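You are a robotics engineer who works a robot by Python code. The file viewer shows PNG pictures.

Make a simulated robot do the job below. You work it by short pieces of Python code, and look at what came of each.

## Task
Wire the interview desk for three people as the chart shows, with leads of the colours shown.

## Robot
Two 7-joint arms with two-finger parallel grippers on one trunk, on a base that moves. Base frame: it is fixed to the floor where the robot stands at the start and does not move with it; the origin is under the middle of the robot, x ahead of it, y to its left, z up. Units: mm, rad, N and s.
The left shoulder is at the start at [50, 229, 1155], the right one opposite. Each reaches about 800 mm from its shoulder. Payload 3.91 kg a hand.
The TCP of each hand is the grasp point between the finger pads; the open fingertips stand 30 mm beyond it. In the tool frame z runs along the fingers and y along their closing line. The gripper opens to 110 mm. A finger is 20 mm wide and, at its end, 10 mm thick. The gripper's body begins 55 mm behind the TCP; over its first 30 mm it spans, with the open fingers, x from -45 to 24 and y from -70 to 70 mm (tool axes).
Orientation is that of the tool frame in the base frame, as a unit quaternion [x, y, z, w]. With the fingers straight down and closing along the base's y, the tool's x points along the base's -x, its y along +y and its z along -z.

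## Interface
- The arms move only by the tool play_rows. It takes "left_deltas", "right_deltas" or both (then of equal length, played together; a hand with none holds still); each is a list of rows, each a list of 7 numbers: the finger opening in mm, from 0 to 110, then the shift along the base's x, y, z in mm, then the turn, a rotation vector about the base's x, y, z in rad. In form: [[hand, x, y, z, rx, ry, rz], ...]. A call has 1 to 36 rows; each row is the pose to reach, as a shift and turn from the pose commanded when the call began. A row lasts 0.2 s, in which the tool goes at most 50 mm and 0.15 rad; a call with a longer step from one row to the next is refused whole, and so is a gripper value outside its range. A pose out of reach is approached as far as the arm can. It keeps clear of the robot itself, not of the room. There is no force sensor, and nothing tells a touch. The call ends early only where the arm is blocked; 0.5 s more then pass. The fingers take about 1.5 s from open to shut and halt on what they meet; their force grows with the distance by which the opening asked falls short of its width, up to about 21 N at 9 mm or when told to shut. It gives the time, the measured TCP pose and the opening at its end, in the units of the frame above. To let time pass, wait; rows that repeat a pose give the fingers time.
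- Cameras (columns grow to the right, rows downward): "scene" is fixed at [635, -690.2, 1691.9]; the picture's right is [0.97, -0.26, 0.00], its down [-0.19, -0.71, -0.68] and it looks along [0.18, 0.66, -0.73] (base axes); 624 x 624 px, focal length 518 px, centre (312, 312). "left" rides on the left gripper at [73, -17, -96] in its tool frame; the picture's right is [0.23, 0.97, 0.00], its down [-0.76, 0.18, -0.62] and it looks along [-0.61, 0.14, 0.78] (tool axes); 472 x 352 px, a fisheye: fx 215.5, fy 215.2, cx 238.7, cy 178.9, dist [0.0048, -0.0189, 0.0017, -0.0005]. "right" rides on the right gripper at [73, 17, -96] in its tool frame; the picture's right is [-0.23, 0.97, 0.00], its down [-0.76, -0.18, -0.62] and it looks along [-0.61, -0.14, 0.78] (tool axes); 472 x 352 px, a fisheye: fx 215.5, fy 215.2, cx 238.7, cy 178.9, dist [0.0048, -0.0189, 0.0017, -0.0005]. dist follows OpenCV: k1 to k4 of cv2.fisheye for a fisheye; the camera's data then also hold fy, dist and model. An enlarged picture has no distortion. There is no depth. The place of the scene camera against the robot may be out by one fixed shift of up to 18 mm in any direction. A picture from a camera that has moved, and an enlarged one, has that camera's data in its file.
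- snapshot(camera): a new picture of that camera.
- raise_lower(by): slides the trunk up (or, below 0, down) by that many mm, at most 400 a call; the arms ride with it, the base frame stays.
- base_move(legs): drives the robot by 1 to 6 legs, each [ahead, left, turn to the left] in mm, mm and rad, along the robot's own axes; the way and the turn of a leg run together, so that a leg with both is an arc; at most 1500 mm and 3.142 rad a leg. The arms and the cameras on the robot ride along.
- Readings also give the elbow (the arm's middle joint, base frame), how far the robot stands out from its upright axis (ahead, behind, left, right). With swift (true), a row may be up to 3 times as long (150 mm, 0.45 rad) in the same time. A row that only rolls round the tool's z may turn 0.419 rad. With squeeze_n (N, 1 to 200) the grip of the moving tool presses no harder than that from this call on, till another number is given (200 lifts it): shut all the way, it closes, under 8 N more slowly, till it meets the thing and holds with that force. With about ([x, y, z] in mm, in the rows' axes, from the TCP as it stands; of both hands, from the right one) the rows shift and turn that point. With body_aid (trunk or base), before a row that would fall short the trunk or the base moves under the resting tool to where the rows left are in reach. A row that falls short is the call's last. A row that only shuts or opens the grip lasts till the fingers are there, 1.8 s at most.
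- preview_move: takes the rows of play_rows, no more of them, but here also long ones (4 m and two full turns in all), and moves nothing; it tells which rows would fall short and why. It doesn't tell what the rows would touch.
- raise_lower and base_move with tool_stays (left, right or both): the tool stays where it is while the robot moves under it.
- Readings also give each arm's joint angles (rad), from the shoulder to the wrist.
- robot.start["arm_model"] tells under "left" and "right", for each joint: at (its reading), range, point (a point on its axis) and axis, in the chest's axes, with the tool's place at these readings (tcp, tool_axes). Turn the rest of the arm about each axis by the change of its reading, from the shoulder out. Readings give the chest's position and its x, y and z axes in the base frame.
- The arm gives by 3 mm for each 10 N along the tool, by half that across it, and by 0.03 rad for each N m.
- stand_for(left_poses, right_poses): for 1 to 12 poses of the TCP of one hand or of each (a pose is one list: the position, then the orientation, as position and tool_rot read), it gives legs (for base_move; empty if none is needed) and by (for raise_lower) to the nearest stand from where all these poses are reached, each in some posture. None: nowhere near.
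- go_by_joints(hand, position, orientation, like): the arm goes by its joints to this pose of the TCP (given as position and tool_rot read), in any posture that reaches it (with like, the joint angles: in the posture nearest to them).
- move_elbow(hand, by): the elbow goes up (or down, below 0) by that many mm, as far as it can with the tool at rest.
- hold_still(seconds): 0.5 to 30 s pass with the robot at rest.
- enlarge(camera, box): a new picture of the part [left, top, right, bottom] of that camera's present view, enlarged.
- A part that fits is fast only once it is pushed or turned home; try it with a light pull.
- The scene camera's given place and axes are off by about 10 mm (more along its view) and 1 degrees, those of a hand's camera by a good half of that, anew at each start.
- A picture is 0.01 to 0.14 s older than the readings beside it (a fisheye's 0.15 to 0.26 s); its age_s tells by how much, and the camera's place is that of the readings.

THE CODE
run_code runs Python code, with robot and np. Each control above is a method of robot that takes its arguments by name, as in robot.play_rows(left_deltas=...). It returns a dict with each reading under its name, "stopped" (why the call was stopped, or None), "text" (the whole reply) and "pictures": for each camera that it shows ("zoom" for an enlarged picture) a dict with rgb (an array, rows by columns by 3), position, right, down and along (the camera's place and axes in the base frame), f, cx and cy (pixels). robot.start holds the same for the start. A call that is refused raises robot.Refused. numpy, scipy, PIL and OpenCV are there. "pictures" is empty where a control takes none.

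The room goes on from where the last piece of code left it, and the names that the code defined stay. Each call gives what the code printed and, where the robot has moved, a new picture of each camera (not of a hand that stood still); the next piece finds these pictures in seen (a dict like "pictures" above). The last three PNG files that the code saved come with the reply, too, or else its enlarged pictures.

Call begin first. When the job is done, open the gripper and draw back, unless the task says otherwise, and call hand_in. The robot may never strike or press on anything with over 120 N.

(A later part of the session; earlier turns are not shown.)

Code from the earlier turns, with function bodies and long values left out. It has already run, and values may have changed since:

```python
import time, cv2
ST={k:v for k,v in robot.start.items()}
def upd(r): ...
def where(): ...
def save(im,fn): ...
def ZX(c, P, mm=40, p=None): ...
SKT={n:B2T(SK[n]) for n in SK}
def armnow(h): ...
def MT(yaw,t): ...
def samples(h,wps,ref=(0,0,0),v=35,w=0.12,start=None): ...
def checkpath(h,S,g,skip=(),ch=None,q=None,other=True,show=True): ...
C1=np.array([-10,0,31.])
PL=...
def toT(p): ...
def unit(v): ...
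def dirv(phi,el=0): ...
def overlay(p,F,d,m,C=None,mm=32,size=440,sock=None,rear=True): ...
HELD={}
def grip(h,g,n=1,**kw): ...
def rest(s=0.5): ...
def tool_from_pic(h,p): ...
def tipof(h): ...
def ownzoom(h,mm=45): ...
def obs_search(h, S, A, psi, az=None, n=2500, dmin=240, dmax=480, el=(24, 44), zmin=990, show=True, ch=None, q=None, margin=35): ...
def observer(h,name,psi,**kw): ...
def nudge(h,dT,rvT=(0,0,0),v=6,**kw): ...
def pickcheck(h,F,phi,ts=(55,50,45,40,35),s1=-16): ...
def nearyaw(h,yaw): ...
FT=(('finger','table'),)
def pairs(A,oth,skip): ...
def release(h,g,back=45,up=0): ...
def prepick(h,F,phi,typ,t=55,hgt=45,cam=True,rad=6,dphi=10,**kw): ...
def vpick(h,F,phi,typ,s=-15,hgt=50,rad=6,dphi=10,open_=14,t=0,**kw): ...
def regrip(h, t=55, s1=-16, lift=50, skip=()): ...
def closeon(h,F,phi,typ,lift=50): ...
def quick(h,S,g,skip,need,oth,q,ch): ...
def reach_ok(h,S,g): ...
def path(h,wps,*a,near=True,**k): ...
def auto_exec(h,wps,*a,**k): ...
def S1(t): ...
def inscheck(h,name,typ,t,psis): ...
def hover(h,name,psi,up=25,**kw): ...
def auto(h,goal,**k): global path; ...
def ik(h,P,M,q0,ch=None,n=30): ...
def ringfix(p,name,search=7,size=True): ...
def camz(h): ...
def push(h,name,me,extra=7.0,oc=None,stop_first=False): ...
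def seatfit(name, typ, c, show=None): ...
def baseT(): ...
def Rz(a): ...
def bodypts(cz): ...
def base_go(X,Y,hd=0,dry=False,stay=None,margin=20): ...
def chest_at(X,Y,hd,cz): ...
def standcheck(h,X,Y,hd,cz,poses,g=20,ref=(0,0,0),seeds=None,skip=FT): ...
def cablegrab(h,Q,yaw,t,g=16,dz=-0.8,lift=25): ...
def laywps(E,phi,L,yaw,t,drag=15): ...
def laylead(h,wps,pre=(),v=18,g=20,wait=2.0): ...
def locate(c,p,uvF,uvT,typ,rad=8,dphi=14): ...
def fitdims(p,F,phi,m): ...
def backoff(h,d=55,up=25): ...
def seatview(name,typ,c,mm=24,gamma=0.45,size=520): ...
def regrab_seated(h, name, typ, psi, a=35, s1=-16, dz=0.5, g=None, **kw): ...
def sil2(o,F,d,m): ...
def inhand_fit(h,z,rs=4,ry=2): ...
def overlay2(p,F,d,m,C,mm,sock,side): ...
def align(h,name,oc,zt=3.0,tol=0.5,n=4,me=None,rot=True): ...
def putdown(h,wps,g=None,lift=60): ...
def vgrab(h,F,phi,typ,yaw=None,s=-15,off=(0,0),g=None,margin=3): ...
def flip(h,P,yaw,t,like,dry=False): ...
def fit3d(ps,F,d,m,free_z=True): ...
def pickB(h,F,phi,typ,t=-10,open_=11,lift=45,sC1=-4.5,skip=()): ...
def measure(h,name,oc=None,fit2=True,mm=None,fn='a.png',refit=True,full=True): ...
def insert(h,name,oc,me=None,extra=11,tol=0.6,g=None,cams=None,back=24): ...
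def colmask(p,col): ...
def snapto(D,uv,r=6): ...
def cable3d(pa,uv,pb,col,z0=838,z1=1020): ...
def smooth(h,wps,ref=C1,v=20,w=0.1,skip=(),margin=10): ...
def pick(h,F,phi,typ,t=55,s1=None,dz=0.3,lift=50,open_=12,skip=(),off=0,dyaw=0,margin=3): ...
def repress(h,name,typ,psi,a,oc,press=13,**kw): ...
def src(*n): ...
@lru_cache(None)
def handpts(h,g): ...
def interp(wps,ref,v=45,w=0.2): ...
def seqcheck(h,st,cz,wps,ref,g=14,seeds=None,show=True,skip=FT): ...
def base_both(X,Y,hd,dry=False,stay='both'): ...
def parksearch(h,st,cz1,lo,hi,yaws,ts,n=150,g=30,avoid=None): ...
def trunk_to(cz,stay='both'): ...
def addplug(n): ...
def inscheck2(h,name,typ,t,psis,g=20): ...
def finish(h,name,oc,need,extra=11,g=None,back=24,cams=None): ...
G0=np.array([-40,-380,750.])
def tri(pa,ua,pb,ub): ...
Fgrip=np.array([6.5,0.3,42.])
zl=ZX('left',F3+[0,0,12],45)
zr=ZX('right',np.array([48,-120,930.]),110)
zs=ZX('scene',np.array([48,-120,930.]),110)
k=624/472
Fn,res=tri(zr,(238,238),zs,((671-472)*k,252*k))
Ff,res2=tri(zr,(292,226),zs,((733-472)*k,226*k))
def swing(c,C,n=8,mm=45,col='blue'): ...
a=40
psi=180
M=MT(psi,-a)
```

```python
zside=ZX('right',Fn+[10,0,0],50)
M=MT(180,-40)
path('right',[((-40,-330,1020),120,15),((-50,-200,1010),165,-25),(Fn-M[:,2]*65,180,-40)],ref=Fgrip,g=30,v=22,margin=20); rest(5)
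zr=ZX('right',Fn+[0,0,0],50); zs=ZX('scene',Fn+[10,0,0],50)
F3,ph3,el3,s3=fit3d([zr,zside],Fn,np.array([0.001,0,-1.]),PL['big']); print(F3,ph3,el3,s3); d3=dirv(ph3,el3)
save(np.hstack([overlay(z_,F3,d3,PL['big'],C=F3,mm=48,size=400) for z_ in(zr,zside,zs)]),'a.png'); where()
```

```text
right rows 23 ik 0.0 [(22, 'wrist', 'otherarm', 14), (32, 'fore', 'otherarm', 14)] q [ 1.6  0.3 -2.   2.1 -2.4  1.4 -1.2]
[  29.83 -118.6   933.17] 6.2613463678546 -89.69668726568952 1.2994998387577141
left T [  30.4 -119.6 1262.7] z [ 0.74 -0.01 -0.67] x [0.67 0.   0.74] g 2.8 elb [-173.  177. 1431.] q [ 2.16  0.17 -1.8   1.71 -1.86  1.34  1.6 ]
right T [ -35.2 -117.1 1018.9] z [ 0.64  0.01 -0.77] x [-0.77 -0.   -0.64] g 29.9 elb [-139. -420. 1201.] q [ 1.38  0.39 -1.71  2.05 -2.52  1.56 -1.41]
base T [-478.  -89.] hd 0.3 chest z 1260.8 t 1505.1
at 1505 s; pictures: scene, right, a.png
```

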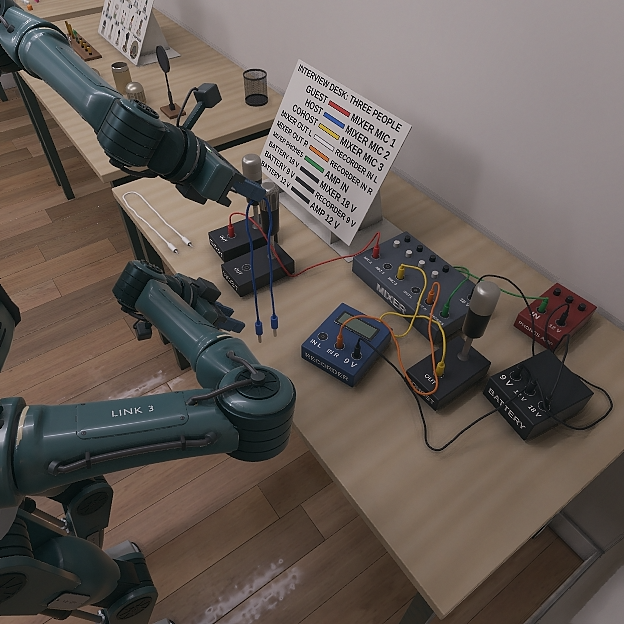

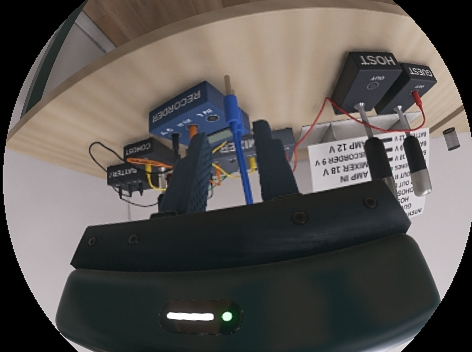

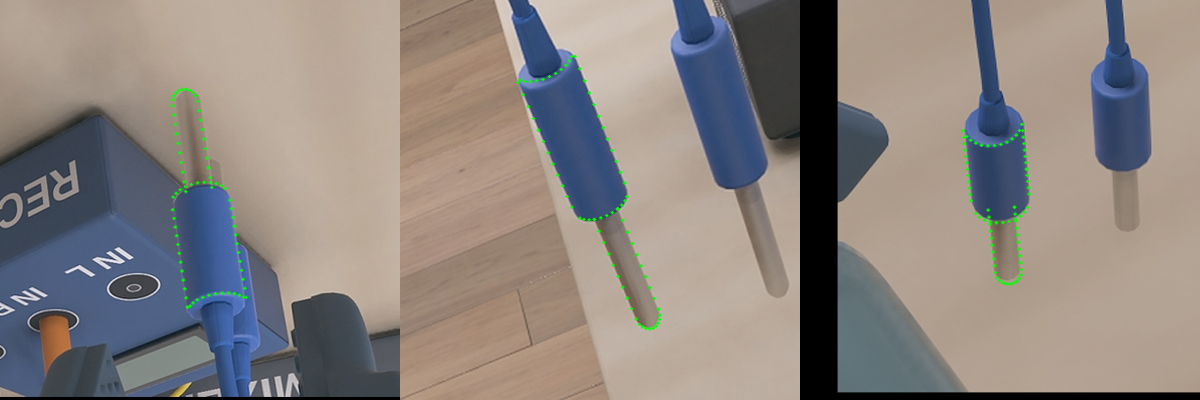

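```python
def hangpick(h,F3,d3,typ,psi,a,oc,g=30,Fg=None):
    m=PL[typ]; d=np.array([np.sin(np.radians(a)),0,np.cos(np.radians(a))]); n=np.array([d[2],0,-d[0]])
    Fg=C1+(m['R']+0.8)*n+(20*d[0]+5)*d
    path(h,[(F3,psi,-a)],ref=Fg,g=g,v=8,margin=8); rest(2)
    for i in range(2):
        z=ZX(h,F3+[0,0,5],45); zo=ZX(oc,F3+[0,0,5],45); P,M=tool_from_pic(h,z); e=F3-(P+M@Fg); print('off',e.round(1))
        if np.linalg.norm(e)<1.2: break
        nudge(h,e,v=2); rest(1)
    im0=overlay(z,F3,d3,m,C=F3+[0,0,5],mm=45,size=400)
    grip(h,0,2); rest(); print('width',ST[h+'_grip_width'])
    z=ownzoom(h); P,M=tool_from_pic(h,z); Ft=M.T@(F3-P); Ft[1]=0; HELD[h]=dict(typ=typ,F=Ft,d=M.T@d3*[1,0,1]); HELD[h]['d']=unit(HELD[h]['d'])
    print(inhand_fit(h,z),HELD[h]); H=HELD[h]; zo=ZX(oc,F3+[0,0,5],45)
    save(np.hstack([im0]+[overlay(z_,P+M@H['F'],M@H['d'],m,C=F3+[0,0,5],mm=45,size=400) for z_ in(z,zo)]),'a.png')
hangpick('right',F3,d3,'big',180,40,'scene')
```

```text
right rows 9 ik 0.3 [] q [ 1.5  0.3 -2.   1.8 -2.5  1.3 -1.3]
off [-2.  -0.2  0.9]
off [0.1 0.8 1.2]
width 12.4
([-0.31, 0.51, -0.42], 0.96) {'typ': 'big', 'F': array([ 8.11,  0.51, 39.87]), 'd': array([ 0.64, -0.01,  0.77])}
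at 1515 s; pictures: scene, right, a.png
```

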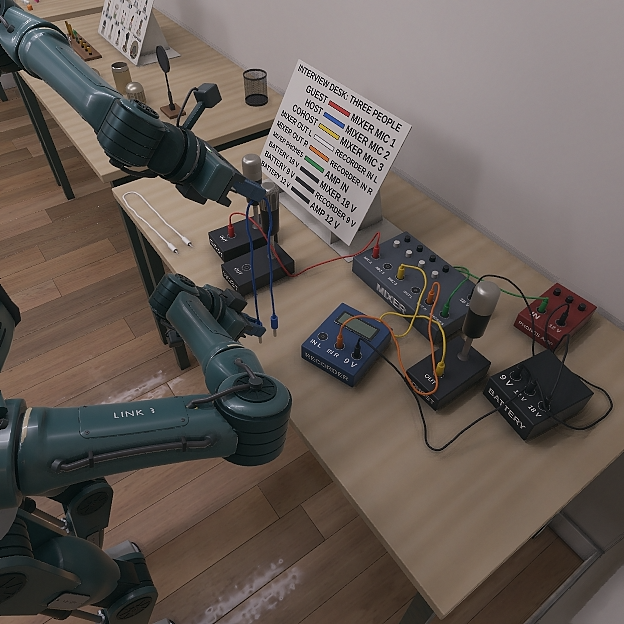

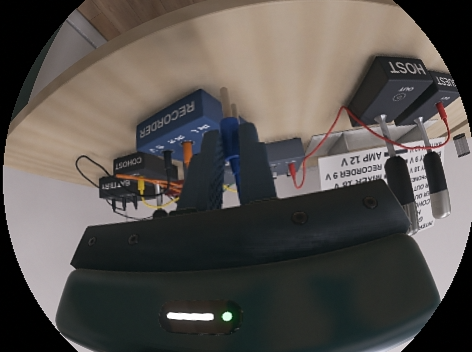

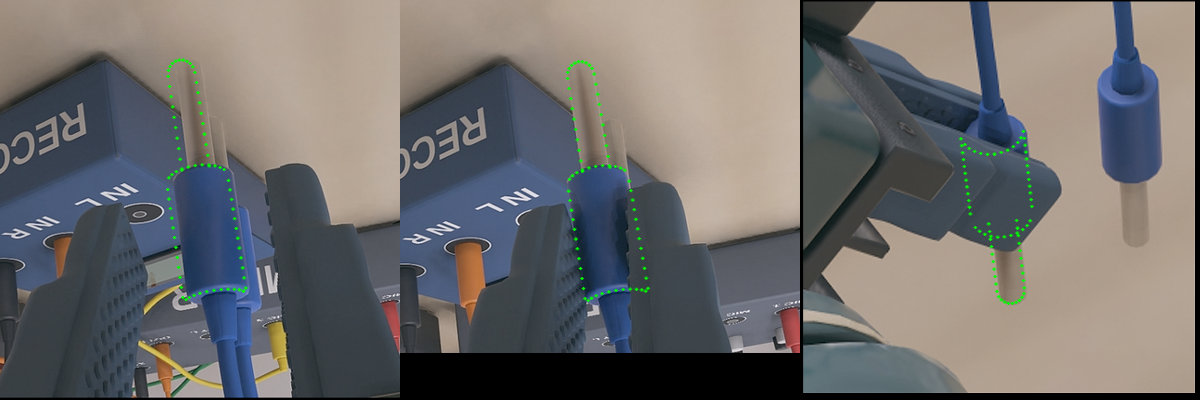

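```python
Fh=HELD['right']['F']
path('right',[((45,-125,975),180,-40)],ref=Fh,v=10,margin=15)
smooth('left',[((35,20,1215),0,48),((-50,50,1205),0,48)],v=8); rest(2)
path('left',[((-50,55,1050),0,48),((-35,60,930),0,48)],ref=C1,v=12,margin=15); rest(1)
save(ZX('scene',np.array([0,-20,900.]),300)['rgb'],'a.png')
```

```text
right rows 5 ik 0.2 [] q [ 1.5  0.4 -1.8  1.9 -2.4  1.3 -1.4]
left rows 30 ik 0.0 [] q [ 2.1  0.8 -1.7  2.4 -2.   1.5  1.6]
left rows 24 ik 10.3 [] q [ 1.7  0.5 -2.4  2.2 -2.9  1.3  2.2]
at 1535 s; pictures: scene, right, left, a.png
```

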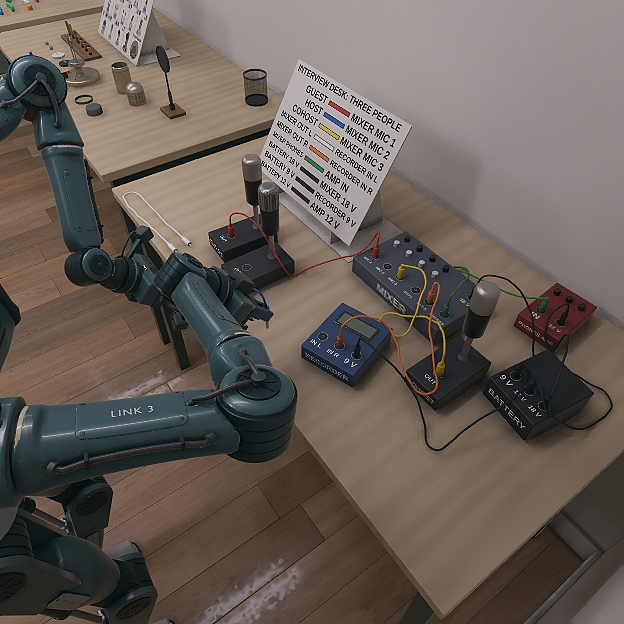

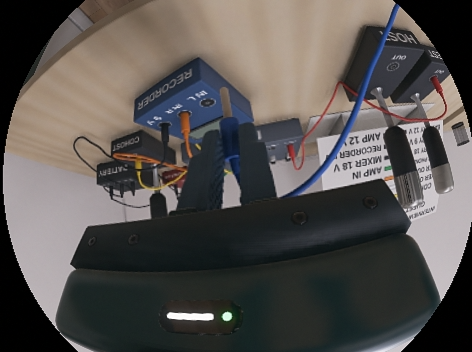

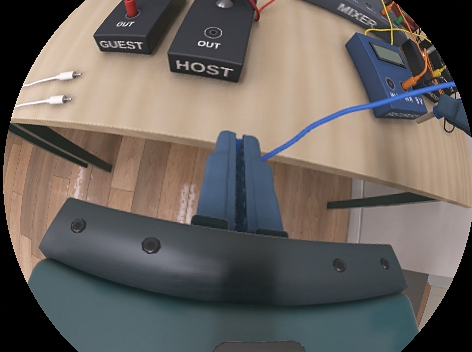

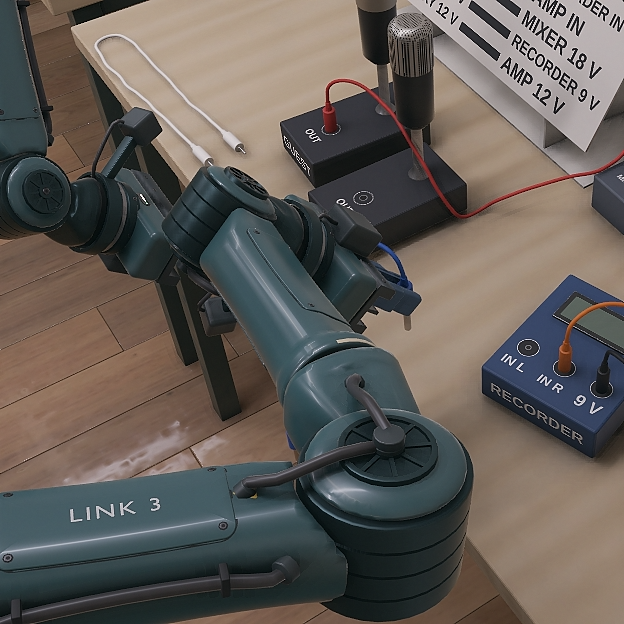

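```python
path('left',[((-10,40,890),-20,42)],ref=C1,v=10,margin=15)
path('right',[((130,-85,970),180,-40)],ref=Fh,v=10,margin=15)
grip('left',30,2)
path('left',[((-30,90,1000),-25,42),((0,200,1170),-30,45)],ref=C1,v=22,margin=15); rest(2); where()
print(base_both(-300,40,10,dry=True))
x=seqcheck('right',(-300,40,10),1230,[((130,-85,970),180,-40),(SKT['MIC2']+[0,0,70],180,-40),(SKT['MIC2'],180,-40)],Fh,seeds=[ST['right_joint angles']],skip=FT+(('finger','mixer'),))
inscheck2('right','MIC2','big',50,(170,175,180,185,190),g=22)
```

```text
left rows 7 ik 34.5 [] q [ 1.2  0.8 -1.8  2.  -2.8  0.9  1.3]
Traceback (most recent call last):
  File "code232", line 1, in <module>
    path('left',[((-10,40,890),-20,42)],ref=C1,v=10,margin=15)
    ~~~~^^^^^^^^^^^^^^^^^^^^^^^^^^^^^^^^^^^^^^^^^^^^^^^^^^^^^^
  File "code40", line 9, in path
    return _path(h,out,*a,**k)
  File "code22", line 110, in path
    if not t.startswith('every row is in reach'): raise Exception('preview: '+t)
                                                  ^^^^^^^^^^^^^^^^^^^^^^^^^^^^^^
Exception: preview: left hand would fall short: row 2, 3, 4, 5, 6, 7 (row 2: joint 3, 5 at its end (1 is at the shoulder); short by 8.0 mm and 0.052 rad; another posture of the arm reaches the last pose; with body_aid the robot looks for a place from which the rows are in reach)
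at 1538 s; pictures: scene
```

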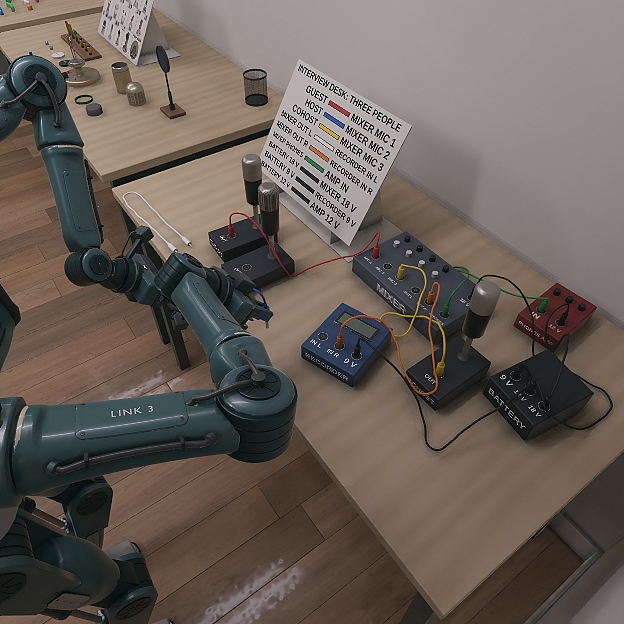

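```python
trunk_to(1150)
path('left',[((-10,45,890),-15,40)],ref=C1,v=10,margin=15)
path('right',[((130,-85,970),180,-40)],ref=Fh,v=10,margin=15)
grip('left',30,2)
path('left',[((-30,100,1000),-25,42),((0,200,1170),-30,45)],ref=C1,v=22,margin=15); rest(2); where()
inscheck2('right','MIC2','big',50,(170,175,180,185,190),g=22)
```

```text
left 2.6 [ 1.77  0.77 -2.05  2.41 -2.58  1.39  1.85] (272.0225384935626, 'fore', 'table')
Traceback (most recent call last):
  File "code233", line 1, in <module>
    trunk_to(1150)
    ~~~~~~~~^^^^^^
  File "code139", line 9, in trunk_to
    if ew>2 or c[0]<25: raise Exception('trunk check')
                        ^^^^^^^^^^^^^^^^^^^^^^^^^^^^^^
Exception: trunk check
at 1538 s; pictures: none, as the robot has not moved
```

```python
r=upd(robot.raise_lower(by=-100.,tool_stays='both')); print(r['stopped']); where()
path('left',[((0,45,895),-15,38)],ref=C1,v=10,margin=15)
path('right',[((130,-85,970),180,-40)],ref=Fh,v=10,margin=15)
grip('left',30,2)
path('left',[((-10,100,1000),-25,42),((20,200,1170),-30,45)],ref=C1,v=22,margin=15); rest(2); where()
inscheck2('right','MIC2','big',50,(170,175,180,185,190),g=22)
```

```text
None
left T [-55.1  61.6 959. ] z [ 0.74  0.   -0.67] x [ 0.67 -0.01  0.74] g 2.8 elb [-189.  276. 1297.] q [ 2.14  0.49 -2.49  2.4  -2.59  1.16  2.25]
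right T [  24.9 -124.9 1011.2] z [ 0.64  0.01 -0.77] x [-0.77  0.01 -0.64] g 12.4 elb [-135. -425. 1159.] q [ 1.57  0.42 -1.58  1.92 -2.27  1.52 -1.6 ]
base T [-478.  -89.] hd 0.3 chest z 1159.7 t 1539.8
left rows 7 ik 0.2 [] q [ 1.7  0.8 -2.   2.2 -2.4  1.   1.4]
right rows 10 ik 0.2 [] q [ 1.7  0.2 -1.8  1.5 -2.1  1.2 -1.7]
left rows 16 ik 0.1 [] q [ 1.9  1.3 -1.4  1.9 -1.4  1.2  0.1]
left T [   4.3  205.9 1198.3] z [ 0.61 -0.36 -0.71] x [ 0.61 -0.36  0.71] g 29.6 elb [-351.  429. 1231.] q [ 2.38  1.27 -1.94  1.9  -1.3   1.1   0.12]
right T [ 109.4  -85.4 1006.4] z [ 0.64  0.   -0.77] x [-0.77 -0.   -0.64] g 12.3 elb [-122. -367. 1158.] q [ 1.57  0.22 -1.58  1.48 -2.25  1.36 -1.8 ]
base T [-478.  -89.] hd 0.3 chest z 1156.8 t 1553.6
right MIC2 50 170 [(7, 'finger', 'p_MIC1'), (14, 'finger', 'p_MIC3'), (36, 'body', 'chart')]
right MIC2 50 175 [(9, 'finger', 'p_MIC1'), (14, 'finger', 'p_MIC3'), (41, 'body', 'chart')]
right MIC2 50 180 [(11, 'finger', 'p_MIC1'), (11, 'finger', 'p_MIC3'), (47, 'body', 'chart')]
right MIC2 50 185 [(9, 'finger', 'p_MIC3'), (14, 'finger', 'p_MIC1'), (53, 'body', 'chart')]
right MIC2 50 190 [(7, 'finger', 'p_MIC3'), (14, 'finger', 'p_MIC1'), (52, 'finger', 'knobs')]
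at 1554 s; pictures: scene, right, left
```

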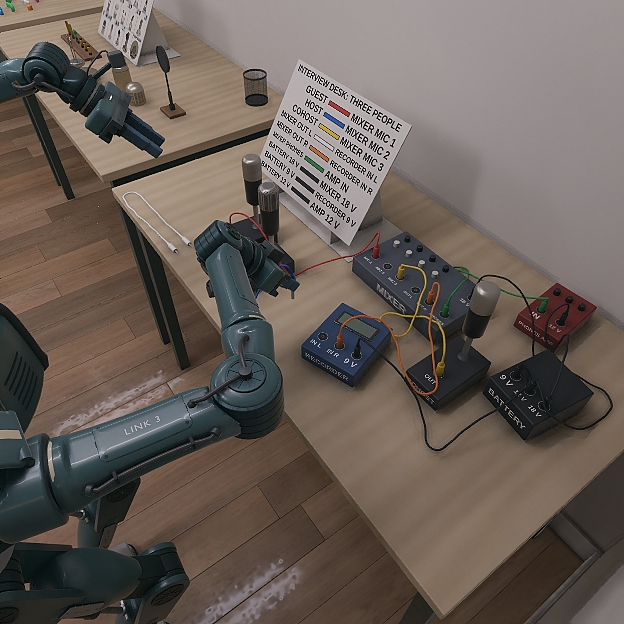

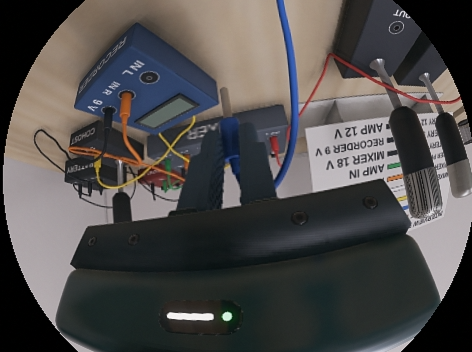

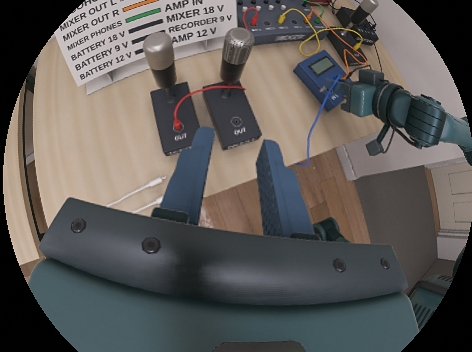

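```python
trunk_to(1240)
path('right',[((215,-82,985),180,-40)],ref=Fh,v=12,margin=15)
path('left',[((110,230,1230),-40,50)],ref=C1,v=25,margin=15)
base_both(-310,10,3)
path('right',[((360,-82,985),180,-40)],ref=Fh,v=12,margin=15)
hover('right','MIC2',180,up=15,v=12,margin=10)
out=obs_search('left',SKT['MIC2'],armnow('right'),180,az=(95,140),n=6000,dmax=560,el=(22,48)); where()
```

```text
left 0.2 [ 1.93  1.37 -1.66  2.03 -1.5   1.    0.16] (375.329134634878, 'fore', 'guestmic')
right 0.2 [ 1.56  0.19 -1.85  1.45 -2.27  1.17 -1.62] (239.9906964212883, 'fore', 'hostmic')
right rows 8 ik 0.2 [] q [ 1.5  0.  -1.8  1.  -2.1  1.  -1.9]
left rows 5 ik 0.2 [] q [ 1.9  1.1 -1.7  1.5 -1.1  1.  -0.4]
left 0.2 [ 1.97  1.35 -1.48  2.23 -1.37  1.03  0.22] (355.3644373924515, 'fore', 'guestmic') [-209.  543. 1279.]
right 0.1 [ 1.62  0.62 -1.9   2.03 -2.4   1.29 -1.46] (191.43491057989456, 'fore', 'hostmic') [  23. -368. 1251.]
(196.38694366404593, 'trunk', 'table')
base [-307.7    6.1    2.8]
right rows 12 ik 0.0 [] q [ 1.5  0.4 -1.8  1.4 -2.2  1.  -1.9]
plan [([393, -82, 903], 180, -40)]
right rows 6 ik 0.1 [(29, 'finger', 'p_MIC1', 5), (29, 'finger', 'p_MIC3', 5)] q [ 1.4  0.3 -1.8  1.2 -2.2  0.9 -1.9]
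  now [(23, 'finger', 'p_MIC3'), (23, 'finger', 'p_MIC1')]
obs 6.9 [ 336.   69. 1131.] [108. -45. 113.  43. 370.]
obs 7.0 [ 304.  188. 1116.] [109. -50. 111.  30. 455.]
obs 7.0 [ 239.  179. 1166.] [ 77. -53. 111.  34. 483.]
left T [  99.2  239.7 1257. ] z [ 0.59 -0.49 -0.64] x [ 0.49 -0.41  0.77] g 29.6 elb [-219.  542. 1300.] q [ 2.35  1.35 -1.9   2.23 -1.32  0.94  0.19]
right T [373.2 -82.7 967.2] z [ 0.65 -0.   -0.76] x [-0.76 -0.   -0.65] g 12.3 elb [  48. -290. 1185.] q [ 1.38  0.35 -1.69  1.15 -2.33  0.95 -1.98]
base T [-308.    6.] hd 2.8 chest z 1245.2 t 1576.9
at 1577 s; pictures: scene, right, left
```

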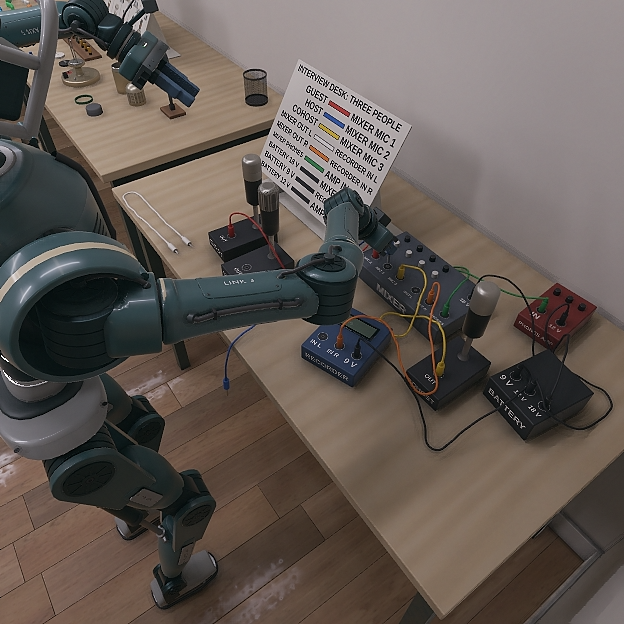

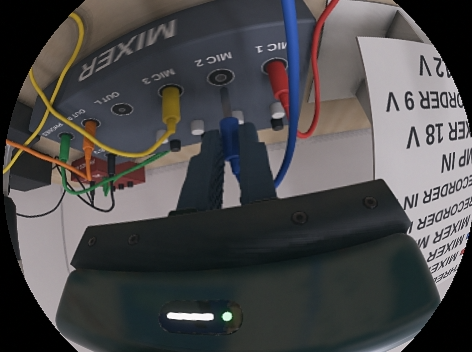

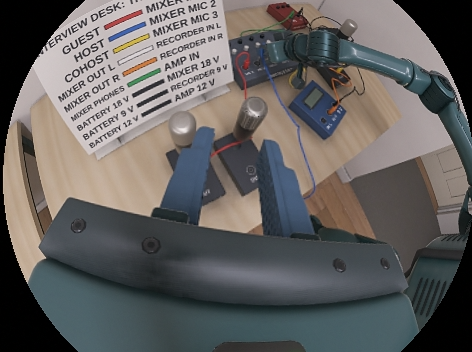

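```python
x=out[1]; auto('left',(x[1],x[2],x[3]),g=110,tries=60,margin=35,v=35,w=0.13); rest(1)
me=measure('right','MIC2','left')
```

```text
plan [([304, 188, 1116], 109, -50)]
left rows 25 ik 0.1 [(38, 'finger', 'guestmic', 20)] q [ 1.6  0.7 -1.6  1.2 -0.9  1.   2.1]
own ([0.34, -0.14, -0.35], 1.07) ring (90, 10.27) e [-1.2  1.4 11.3] | side [ 0.8  0.1 -0.2] sc 0.83 ring 77 e [-0.6  1.4 10.8] axis [ 0.1 -0.6]
at 1584 s; pictures: scene, left, a.png
```

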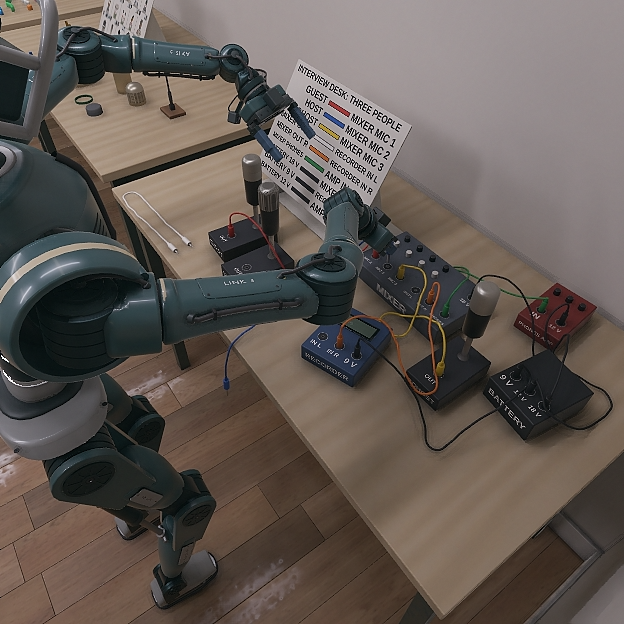

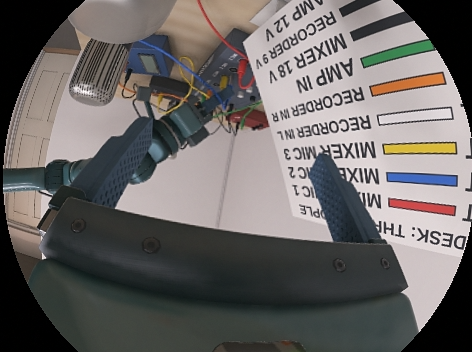

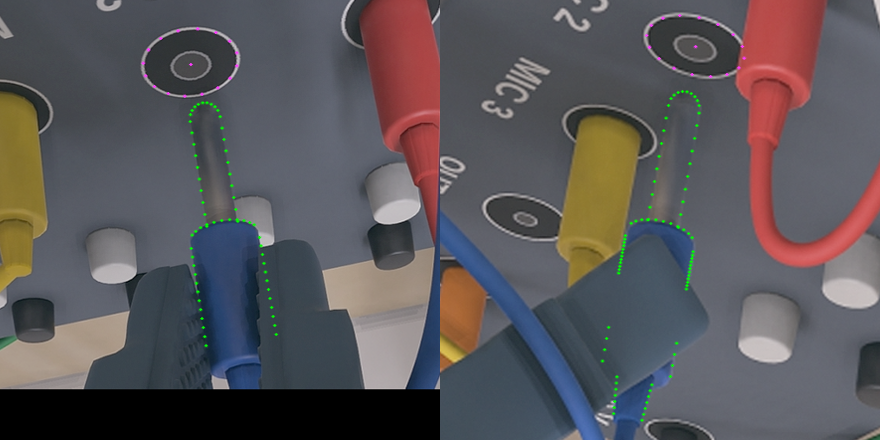

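```python
insert('right','MIC2','left',me=me,extra=12,tol=0.6,g=22)
```

```text
own None ring (80, 10.21) e [-0.8  0.3  4.1] | side [-0.2  0.  -0.5] sc 0.90 ring 69 e [-1.   0.3  4.2] axis [ 0.2 -0.5]
own None ring (81, 10.2) e [-0.1 -0.1  3.2] | side [-0.4 -0.  -0.1] sc 0.89 ring 68 e [-0.5 -0.1  3.4] axis [ 0.1 -0.6]
own None ring (81, 10.31) e [ 0.4 -0.1 -7.2] axis [ 0.  -0.7]
need 33.6 cmd/travel [(10.4, 10.5), (36.6, 31.1), (38.6, 32.6), (40.6, 33.2), (42.6, 33.2), (44.6, 33.3), (45.6, 33.3)]
right elev 30 ring (67, np.float64(10.29))
left elev 30 ring (56, np.float64(10.36))
at 1600 s; pictures: scene, right, a.png, b.png
```

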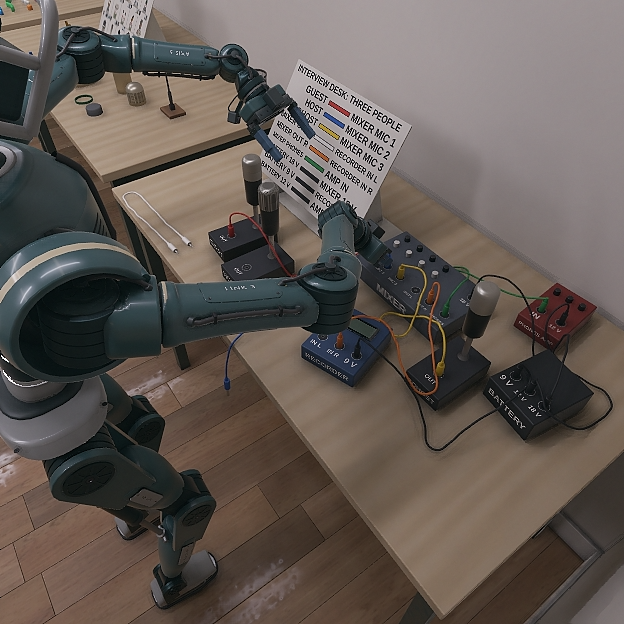

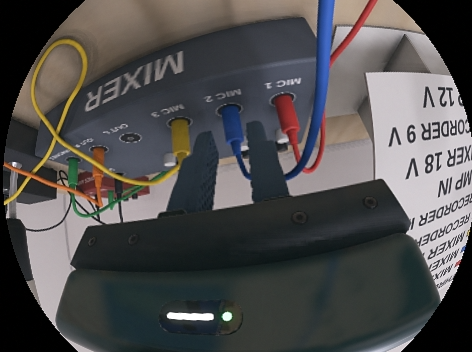

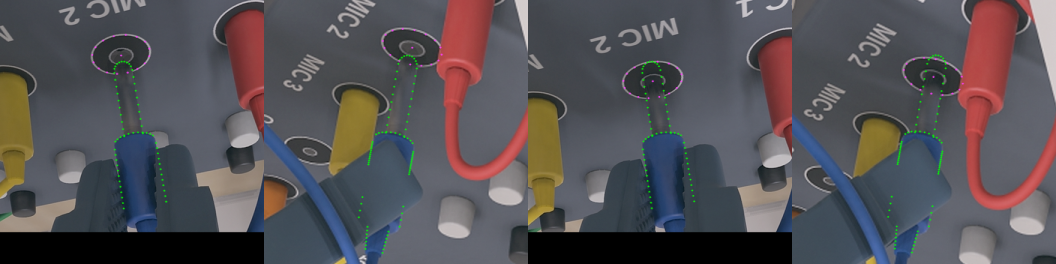

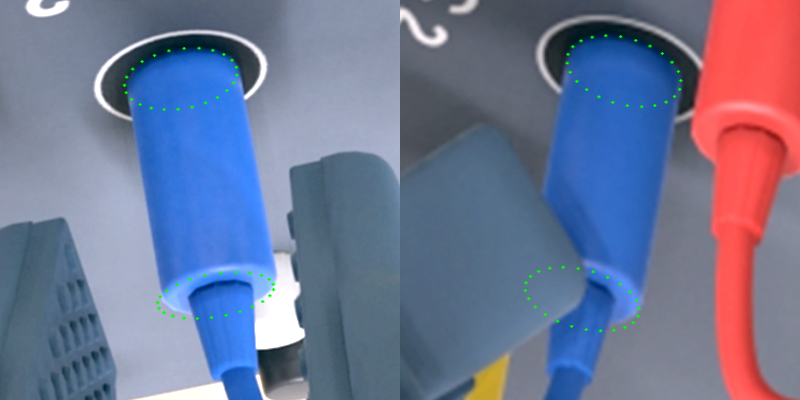

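```python
addplug('MIC2')
backoff('right',70,10)
path('right',[((200,-150,1080),178,-40),((60,-170,1080),178,-40)],ref=Fgrip,g=30,v=25,margin=15)
path('left',[((230,300,1230),60,-10),((110,330,1200),-60,40)],g=110,v=30)
base_both(-480,130,0); 
path('left',[((-20,300,1080),-90,55),((-40,180,930),-90,66)],g=110,v=30)
path('right',[((-90,-120,1000),178,-40)],ref=Fgrip,v=25)
trunk_to(1120); base_both(-570,220,0); rest(2)
G0=np.array([-30,-50,750.])
zl=ZX('left',G0,90); zs=ZX('scene',G0,90)
save(np.hstack([zl['rgb'],cv2.resize(zs['rgb'],(472,472))]),'a.png'); where()
```

```text
right rows 4 ik 0.1 [(17, 'finger', 'p_MIC2', 0), (23, 'finger', 'p_MIC1', 0), (24, 'finger', 'p_MIC3', 0), (39, 'finger', 'mixer', 0)] q [ 1.5  0.5 -1.8  1.5 -2.3  1.1 -1.8]
right rows 14 ik 125.6 [] q [ 1.8  1.1 -1.7  2.5 -2.1  1.6 -1.4]
Traceback (most recent call last):
  File "code238", line 3, in <module>
    path('right',[((200,-150,1080),178,-40),((60,-170,1080),178,-40)],ref=Fgrip,g=30,v=25,margin=15)
    ~~~~^^^^^^^^^^^^^^^^^^^^^^^^^^^^^^^^^^^^^^^^^^^^^^^^^^^^^^^^^^^^^^^^^^^^^^^^^^^^^^^^^^^^^^^^^^^^
  File "code40", line 9, in path
    return _path(h,out,*a,**k)
  File "code22", line 110, in path
    if not t.startswith('every row is in reach'): raise Exception('preview: '+t)
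                                                  ^^^^^^^^^^^^^^^^^^^^^^^^^^^^^^
Exception: preview: right hand would fall short: row 12, 13, 14 (row 12: joint 4 at its end (1 is at the shoulder); short by 8.0 mm and 0.0 rad; the last pose is in reach with the trunk moved by -150.0 mm; with body_aid the robot looks for a place from which the rows are in reach)
at 1601 s; pictures: scene, right
```

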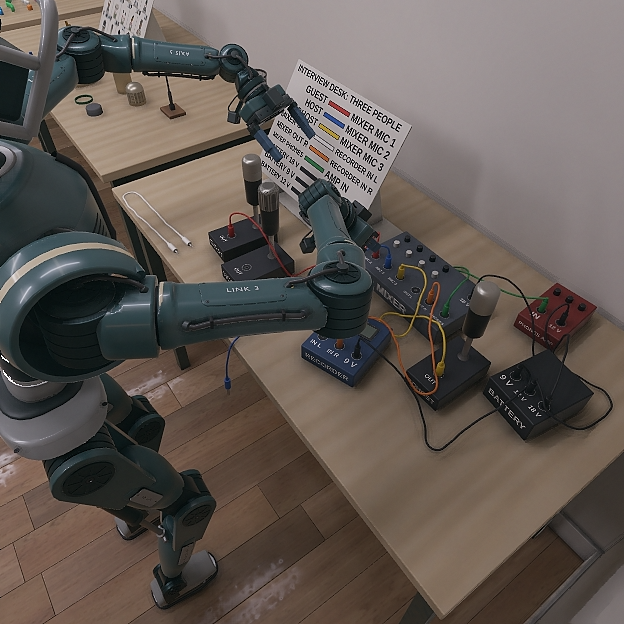

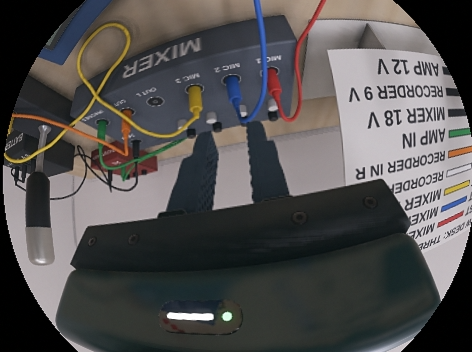

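```python
path('right',[((200,-150,1060),178,-40)],ref=Fgrip,g=30,v=25,margin=15)
path('left',[((230,300,1230),60,-10),((110,330,1200),-60,40)],g=110,v=30)
base_both(-450,100,0)
path('left',[((-10,300,1080),-90,55),((-40,180,940),-90,66)],g=110,v=30)
path('right',[((30,-160,1020),178,-40)],ref=Fgrip,v=25)
trunk_to(1130); base_both(-570,210,0); rest(2)
G0=np.array([-30,-50,750.])
zl=ZX('left',G0,90); zs=ZX('scene',G0,90)
save(np.hstack([zl['rgb'],cv2.resize(zs['rgb'],(472,472))]),'a.png'); where()
```

```text
right rows 8 ik 0.0 [] q [ 1.7  0.9 -1.7  2.2 -2.2  1.4 -1.6]
left rows 29 ik 0.1 [] q [ 1.7  1.4 -1.4  1.9 -1.1  1.3 -0.6]
left 0.1 [ 1.78  0.96 -1.56  1.51 -1.12  1.14 -0.53] (332.9985119318142, 'fore', 'guestmic') [-211.  572. 1286.]
right 0.0 [ 1.62  0.81 -1.67  1.59 -2.11  1.05 -2.16] (279.2382504874615, 'fore', 'hostmic') [-173. -341. 1255.]
(194.4398049083959, 'trunk', 'table')
base [-448.9  101.1   -0.1]
left rows 13 ik 0.1 [] q [ 0.9  0.9 -1.5  1.7 -0.7  0.6 -1.6]
right rows 7 ik 0.0 [] q [ 1.5  1.2 -1.6  2.3 -2.3  1.2 -1.9]
left 0.1 [ 1.33  1.01 -1.65  1.94 -0.66  0.61 -1.33] (141.70549454472166, 'fore', 'table')
right 0.0 [ 1.71  1.19 -1.45  2.27 -2.    1.42 -2.01] (313.37064609691197, 'upper', 'wallR')
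left 0.1 [ 1.35  0.49 -1.59  1.36 -0.62  0.71 -1.32] (141.6372259333368, 'fore', 'table') [-244.  568. 1067.]
right 0.0 [ 1.7   1.15 -1.51  1.69 -1.9   1.16 -2.5 ] (316.33320486778484, 'upper', 'wallR') [-376. -294. 1149.]
(336.0432446521636, 'trunk', 'table')
base [-569.4  206.3   -0.1]
left T [-39.3 176.7 939.3] z [ 0.   -0.91 -0.4 ] x [-0.   -0.4   0.91] g 109.6 elb [-240.  566. 1085.] q [ 1.43  0.49 -1.71  1.36 -0.47  0.67 -1.41]
right T [   9.1 -163.  1056.8] z [ 0.64 -0.03 -0.76] x [-0.76  0.03 -0.64] g 30.3 elb [-373. -297. 1142.] q [ 1.63  1.14 -1.42  1.69 -1.92  1.19 -2.52]
base T [-569.  206.] hd -0.1 chest z 1128.1 t 1627.3
at 1627 s; pictures: scene, right, left, a.png
```

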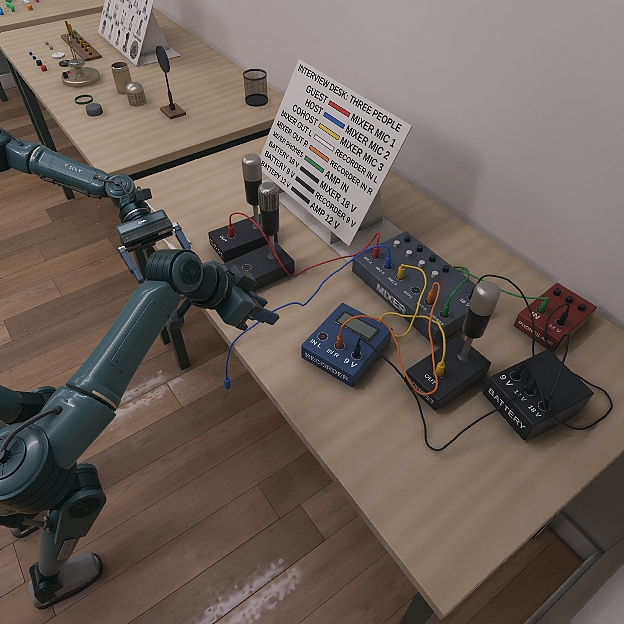

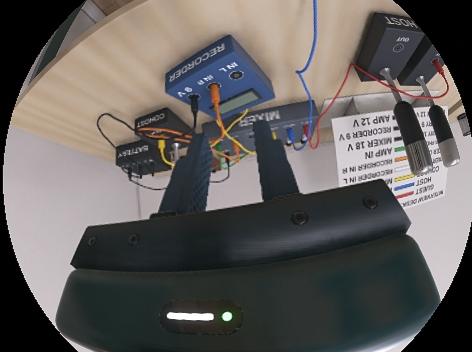

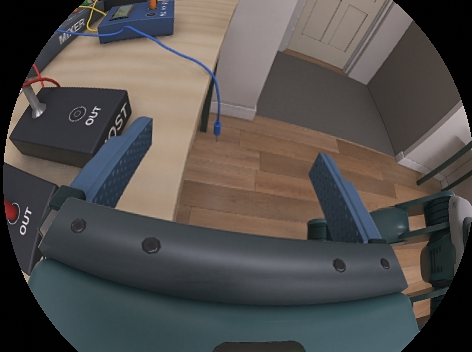

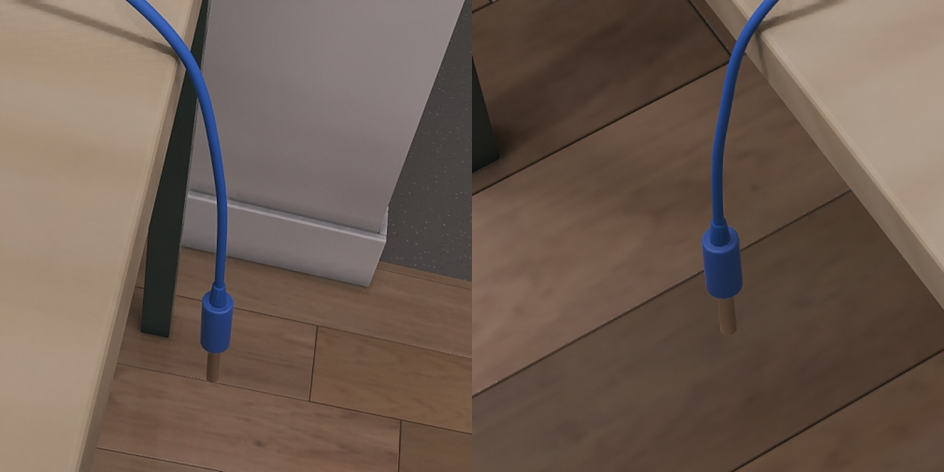

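```python
Fn,res=tri(zl,(215,344),zs,((724-472)*k,288*k)); print(Fn,res)
M=MT(180,-40)
ws,_,_=checkpath('right',samples('right',[((-80,-80,960),180,-40),(Fn-M[:,2]*65,180,-40),(Fn,180,-40)],Fgrip),30)
trunk_to(1080)
path('right',[((-80,-80,960),180,-40),(Fn-M[:,2]*65,180,-40)],ref=Fgrip,g=30,v=20,margin=20); rest(2)
zr=ZX('right',Fn,50); zl=ZX('left',Fn,50)
F3,ph3,el3,s3=fit3d([zr,zl],Fn,np.array([0.001,0,-1.]),PL['big']); print(F3,ph3,el3,s3); d3=dirv(ph3,el3)
save(np.hstack([overlay(z_,F3,d3,PL['big'],C=F3,mm=48,size=400) for z_ in(zr,zl)]),'a.png'); where()
```

```text
[-25.73 -42.06 701.71] [0.4, 0.4]
right rows 14 ik 0.0 [(38, 'finger', 'table', 13)] q [ 1.   0.9 -1.6  1.7 -2.8  0.9 -1.8]
left 0.0 [ 1.46  0.52 -1.61  1.41 -0.6   0.71 -1.24] (141.33977091731646, 'fore', 'table')
right 0.0 [ 1.78  1.11 -1.47  1.64 -1.84  1.27 -2.55] (338.025270527617, 'fore', 'table')
right rows 19 ik 0.0 [] q [ 1.2  1.1 -1.6  2.1 -2.7  1.1 -1.8]
[-25.29 -40.61 702.55] 17.032733203897607 -94.41861030431262 1.0897372558847005
left T [-39.3 176.9 939.2] z [ 0.   -0.91 -0.4 ] x [-0.   -0.4   0.91] g 109.6 elb [-239.  569. 1067.] q [ 1.53  0.51 -1.72  1.41 -0.46  0.68 -1.32]
right T [-89.9 -44.7 786.1] z [ 0.64  0.   -0.76] x [-0.76 -0.   -0.64] g 30.3 elb [-366. -285. 1020.] q [ 1.19  1.08 -1.66  2.09 -2.66  1.04 -1.78]
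base T [-569.  206.] hd -0.1 chest z 1081.3 t 1635.5
at 1636 s; pictures: scene, right, a.png
```

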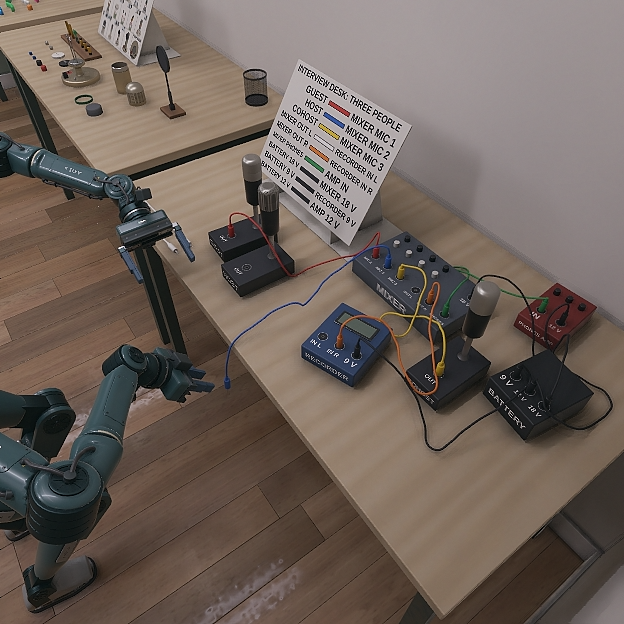

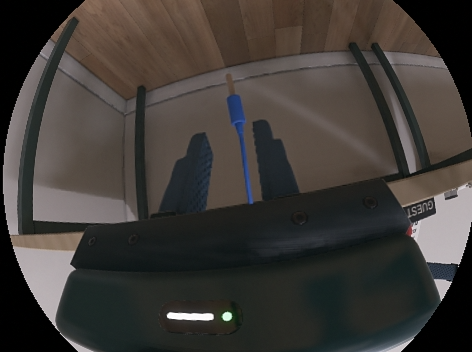

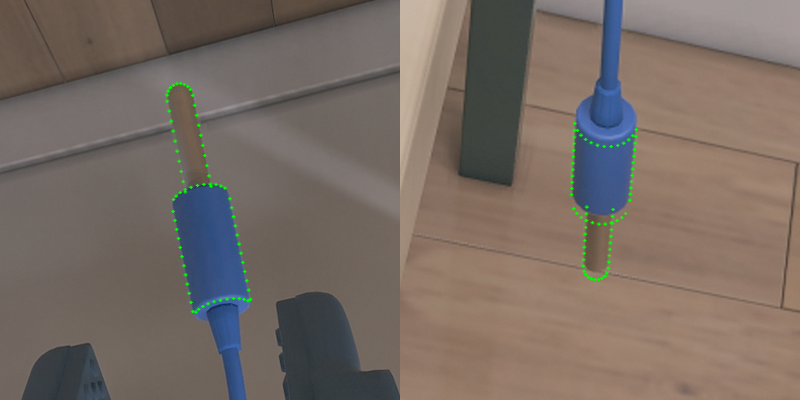

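```python
hangpick('right',F3,d3,'big',180,37,'left')
Fh=HELD['right']['F']
path('left',[((-20,330,1080),-90,55)],v=30)
path('right',[((-65,-40,780),180,-40),((-55,-20,940),180,-40),((10,30,1000),180,-40)],ref=Fh,v=14,margin=10); rest(1)
trunk_to(1160); where()
inscheck2('right','HOST','big',49,(170,180,195,210))
```

```text
right rows 9 ik 0.0 [(36, 'finger', 'table', 8), (39, 'body', 'table', 8)] q [ 1.1  0.9 -1.6  1.8 -2.6  0.9 -1.9]
off [-1.  -1.8 -0.7]
off [-1.  -0.4 -1.2]
width 12.6
([1.57, 0.54, 0.16], 1.12) {'typ': 'big', 'F': array([ 5.77,  0.54, 41.01]), 'd': array([0.65, 0.  , 0.76])}
left rows 7 ik 0.1 [] q [ 1.8  0.7 -1.6  1.3 -0.6  1.2 -1.1]
right rows 27 ik 0.0 [(32, 'finger', 'table', 1)] q [ 1.8  0.8 -1.6  1.8 -2.   1.4 -2. ]
left 0.1 [ 1.65  0.76 -1.62  1.34 -0.65  1.12 -1.18] (303.09234268599005, 'fore', 'table')
right 0.1 [ 1.68  0.78 -1.64  1.89 -2.14  1.26 -1.93] (301.81381631802475, 'fore', 'hostmic')
left T [ -19.   327.9 1076.3] z [ 0.   -0.82 -0.57] x [ 0.01 -0.57  0.82] g 109.6 elb [-278.  631. 1200.] q [ 1.77  0.74 -1.8   1.34 -0.51  1.07 -1.26]
right T [ -10.7   30.8 1035.2] z [ 0.65  0.   -0.76] x [-0.76 -0.   -0.65] g 12.6 elb [-287. -226. 1162.] q [ 1.59  0.79 -1.52  1.9  -2.18  1.32 -1.97]
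base T [-569.  206.] hd -0.1 chest z 1158.2 t 1656.9
right HOST 49 170 [(47, 'finger', 'table'), (52, 'finger', 'guestbase'), (54, 'finger', 'hoststem')]
right HOST 49 180 [(47, 'finger', 'table'), (56, 'finger', 'hoststem'), (57, 'finger', 'guestbase')]
right HOST 49 195 [(47, 'finger', 'table'), (53, 'finger', 'hoststem'), (59, 'finger', 'guestbase')]
right HOST 49 210 [(47, 'finger', 'table'), (48, 'finger', 'hoststem'), (59, 'body', 'hostbase')]
at 1657 s; pictures: scene, right, left, a.png
```

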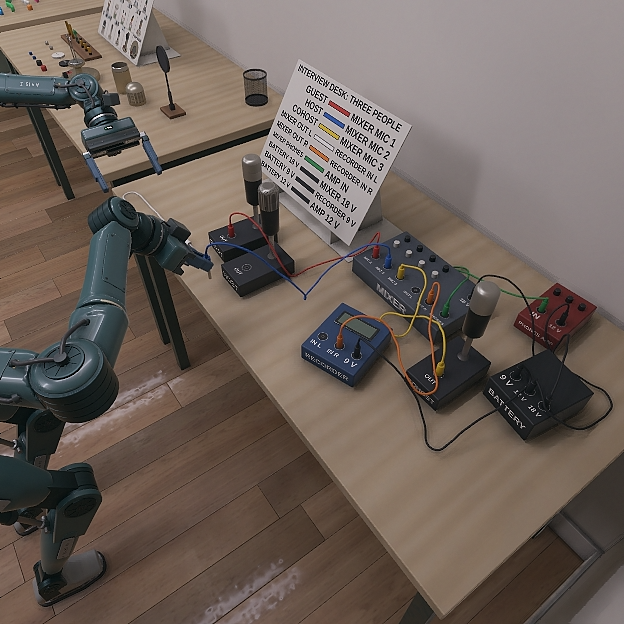

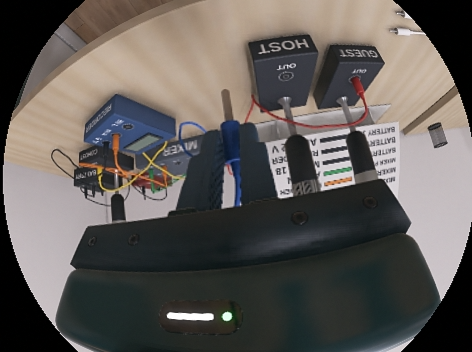

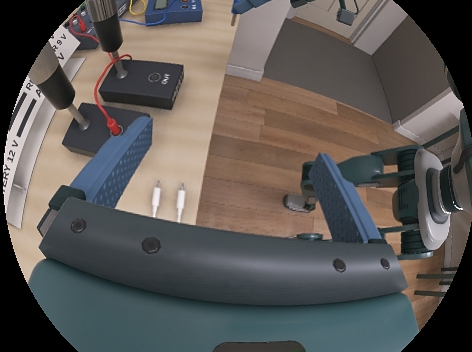

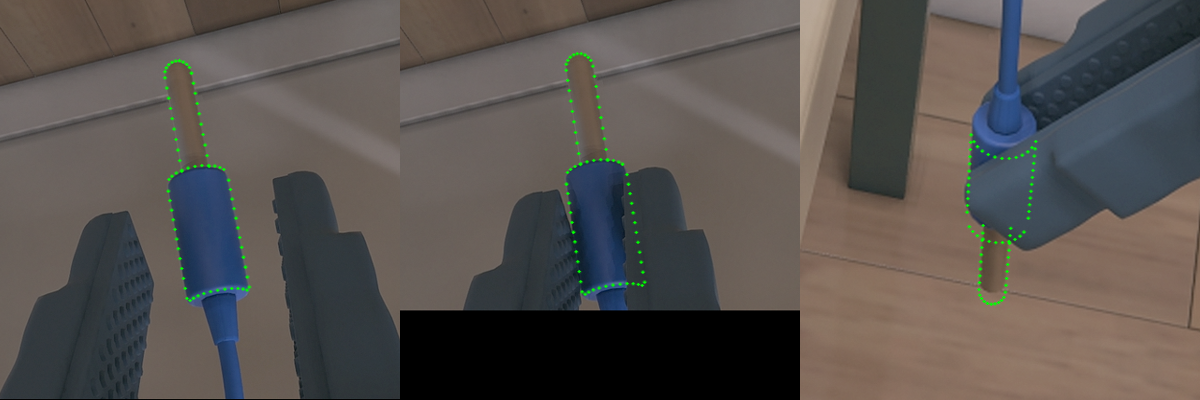

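```python
base_both(-490,250,0)
path('right',[((100,95,985),183,-40)],ref=Fh,v=14,margin=10)
hover('right','HOST',183,up=15,v=12,margin=15)
observer('left','HOST',183,az=(95,125),n=5000); rest(1)
me=measure('right','HOST','left'); where()
```

```text
left 0.1 [ 1.72  0.86 -1.69  1.75 -0.73  0.88 -0.97] (307.01847636304717, 'fore', 'table2') [-226.  702. 1189.]
right 0.0 [ 1.66  1.05 -1.59  2.22 -2.16  1.33 -1.9 ] (301.2382271420913, 'fore', 'hostmic') [-269. -238. 1173.]
(377.0, 'trunk', 'table')
base [-489.6  252.5    0.2]
right rows 8 ik 0.0 [] q [ 1.6  0.7 -1.6  1.8 -2.2  1.2 -2. ]
plan [([129, 107, 896], 183, -41)]
right rows 6 ik 0.0 [] q [ 1.5  0.7 -1.7  1.7 -2.3  1.1 -1.9]
obs 5.1 [  81.  316. 1025.] [276.  63.  98.  42. 352.]
obs 5.1 [  75.  353. 1021.] [292.  63. 101.  37. 381.]
obs 5.3 [  78.  337. 1054.] [267.  76.  96.  40. 392.]
plan [([81, 316, 1025], -84, 63)]
left rows 3 ik 0.1 [] q [ 1.5  0.7 -1.7  1.3 -0.5  0.8 -1.3]
own ([0.02, -0.02, 0.08], 1.17) ring (90, 10.15) e [ 0.7  1.  13.7] | side [-0.9  0.1  0.4] sc 1.19 ring 90 e [-0.   1.  14.2] axis [-0.2  0.1]
left T [  79.   317.6 1026.4] z [ 0.09 -0.88 -0.46] x [ 0.05 -0.46  0.89] g 109.6 elb [-186.  654. 1154.] q [ 1.56  0.66 -1.7   1.33 -0.51  0.83 -1.29]
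right T [107.2 105.8 959.9] z [ 0.65  0.04 -0.76] x [-0.76 -0.04 -0.65] g 12.6 elb [-182. -154. 1127.] q [ 1.44  0.65 -1.57  1.7  -2.32  1.16 -1.98]
base T [-490.  253.] hd 0.2 chest z 1159.1 t 1666.3
at 1666 s; pictures: scene, right, left, a.png
```

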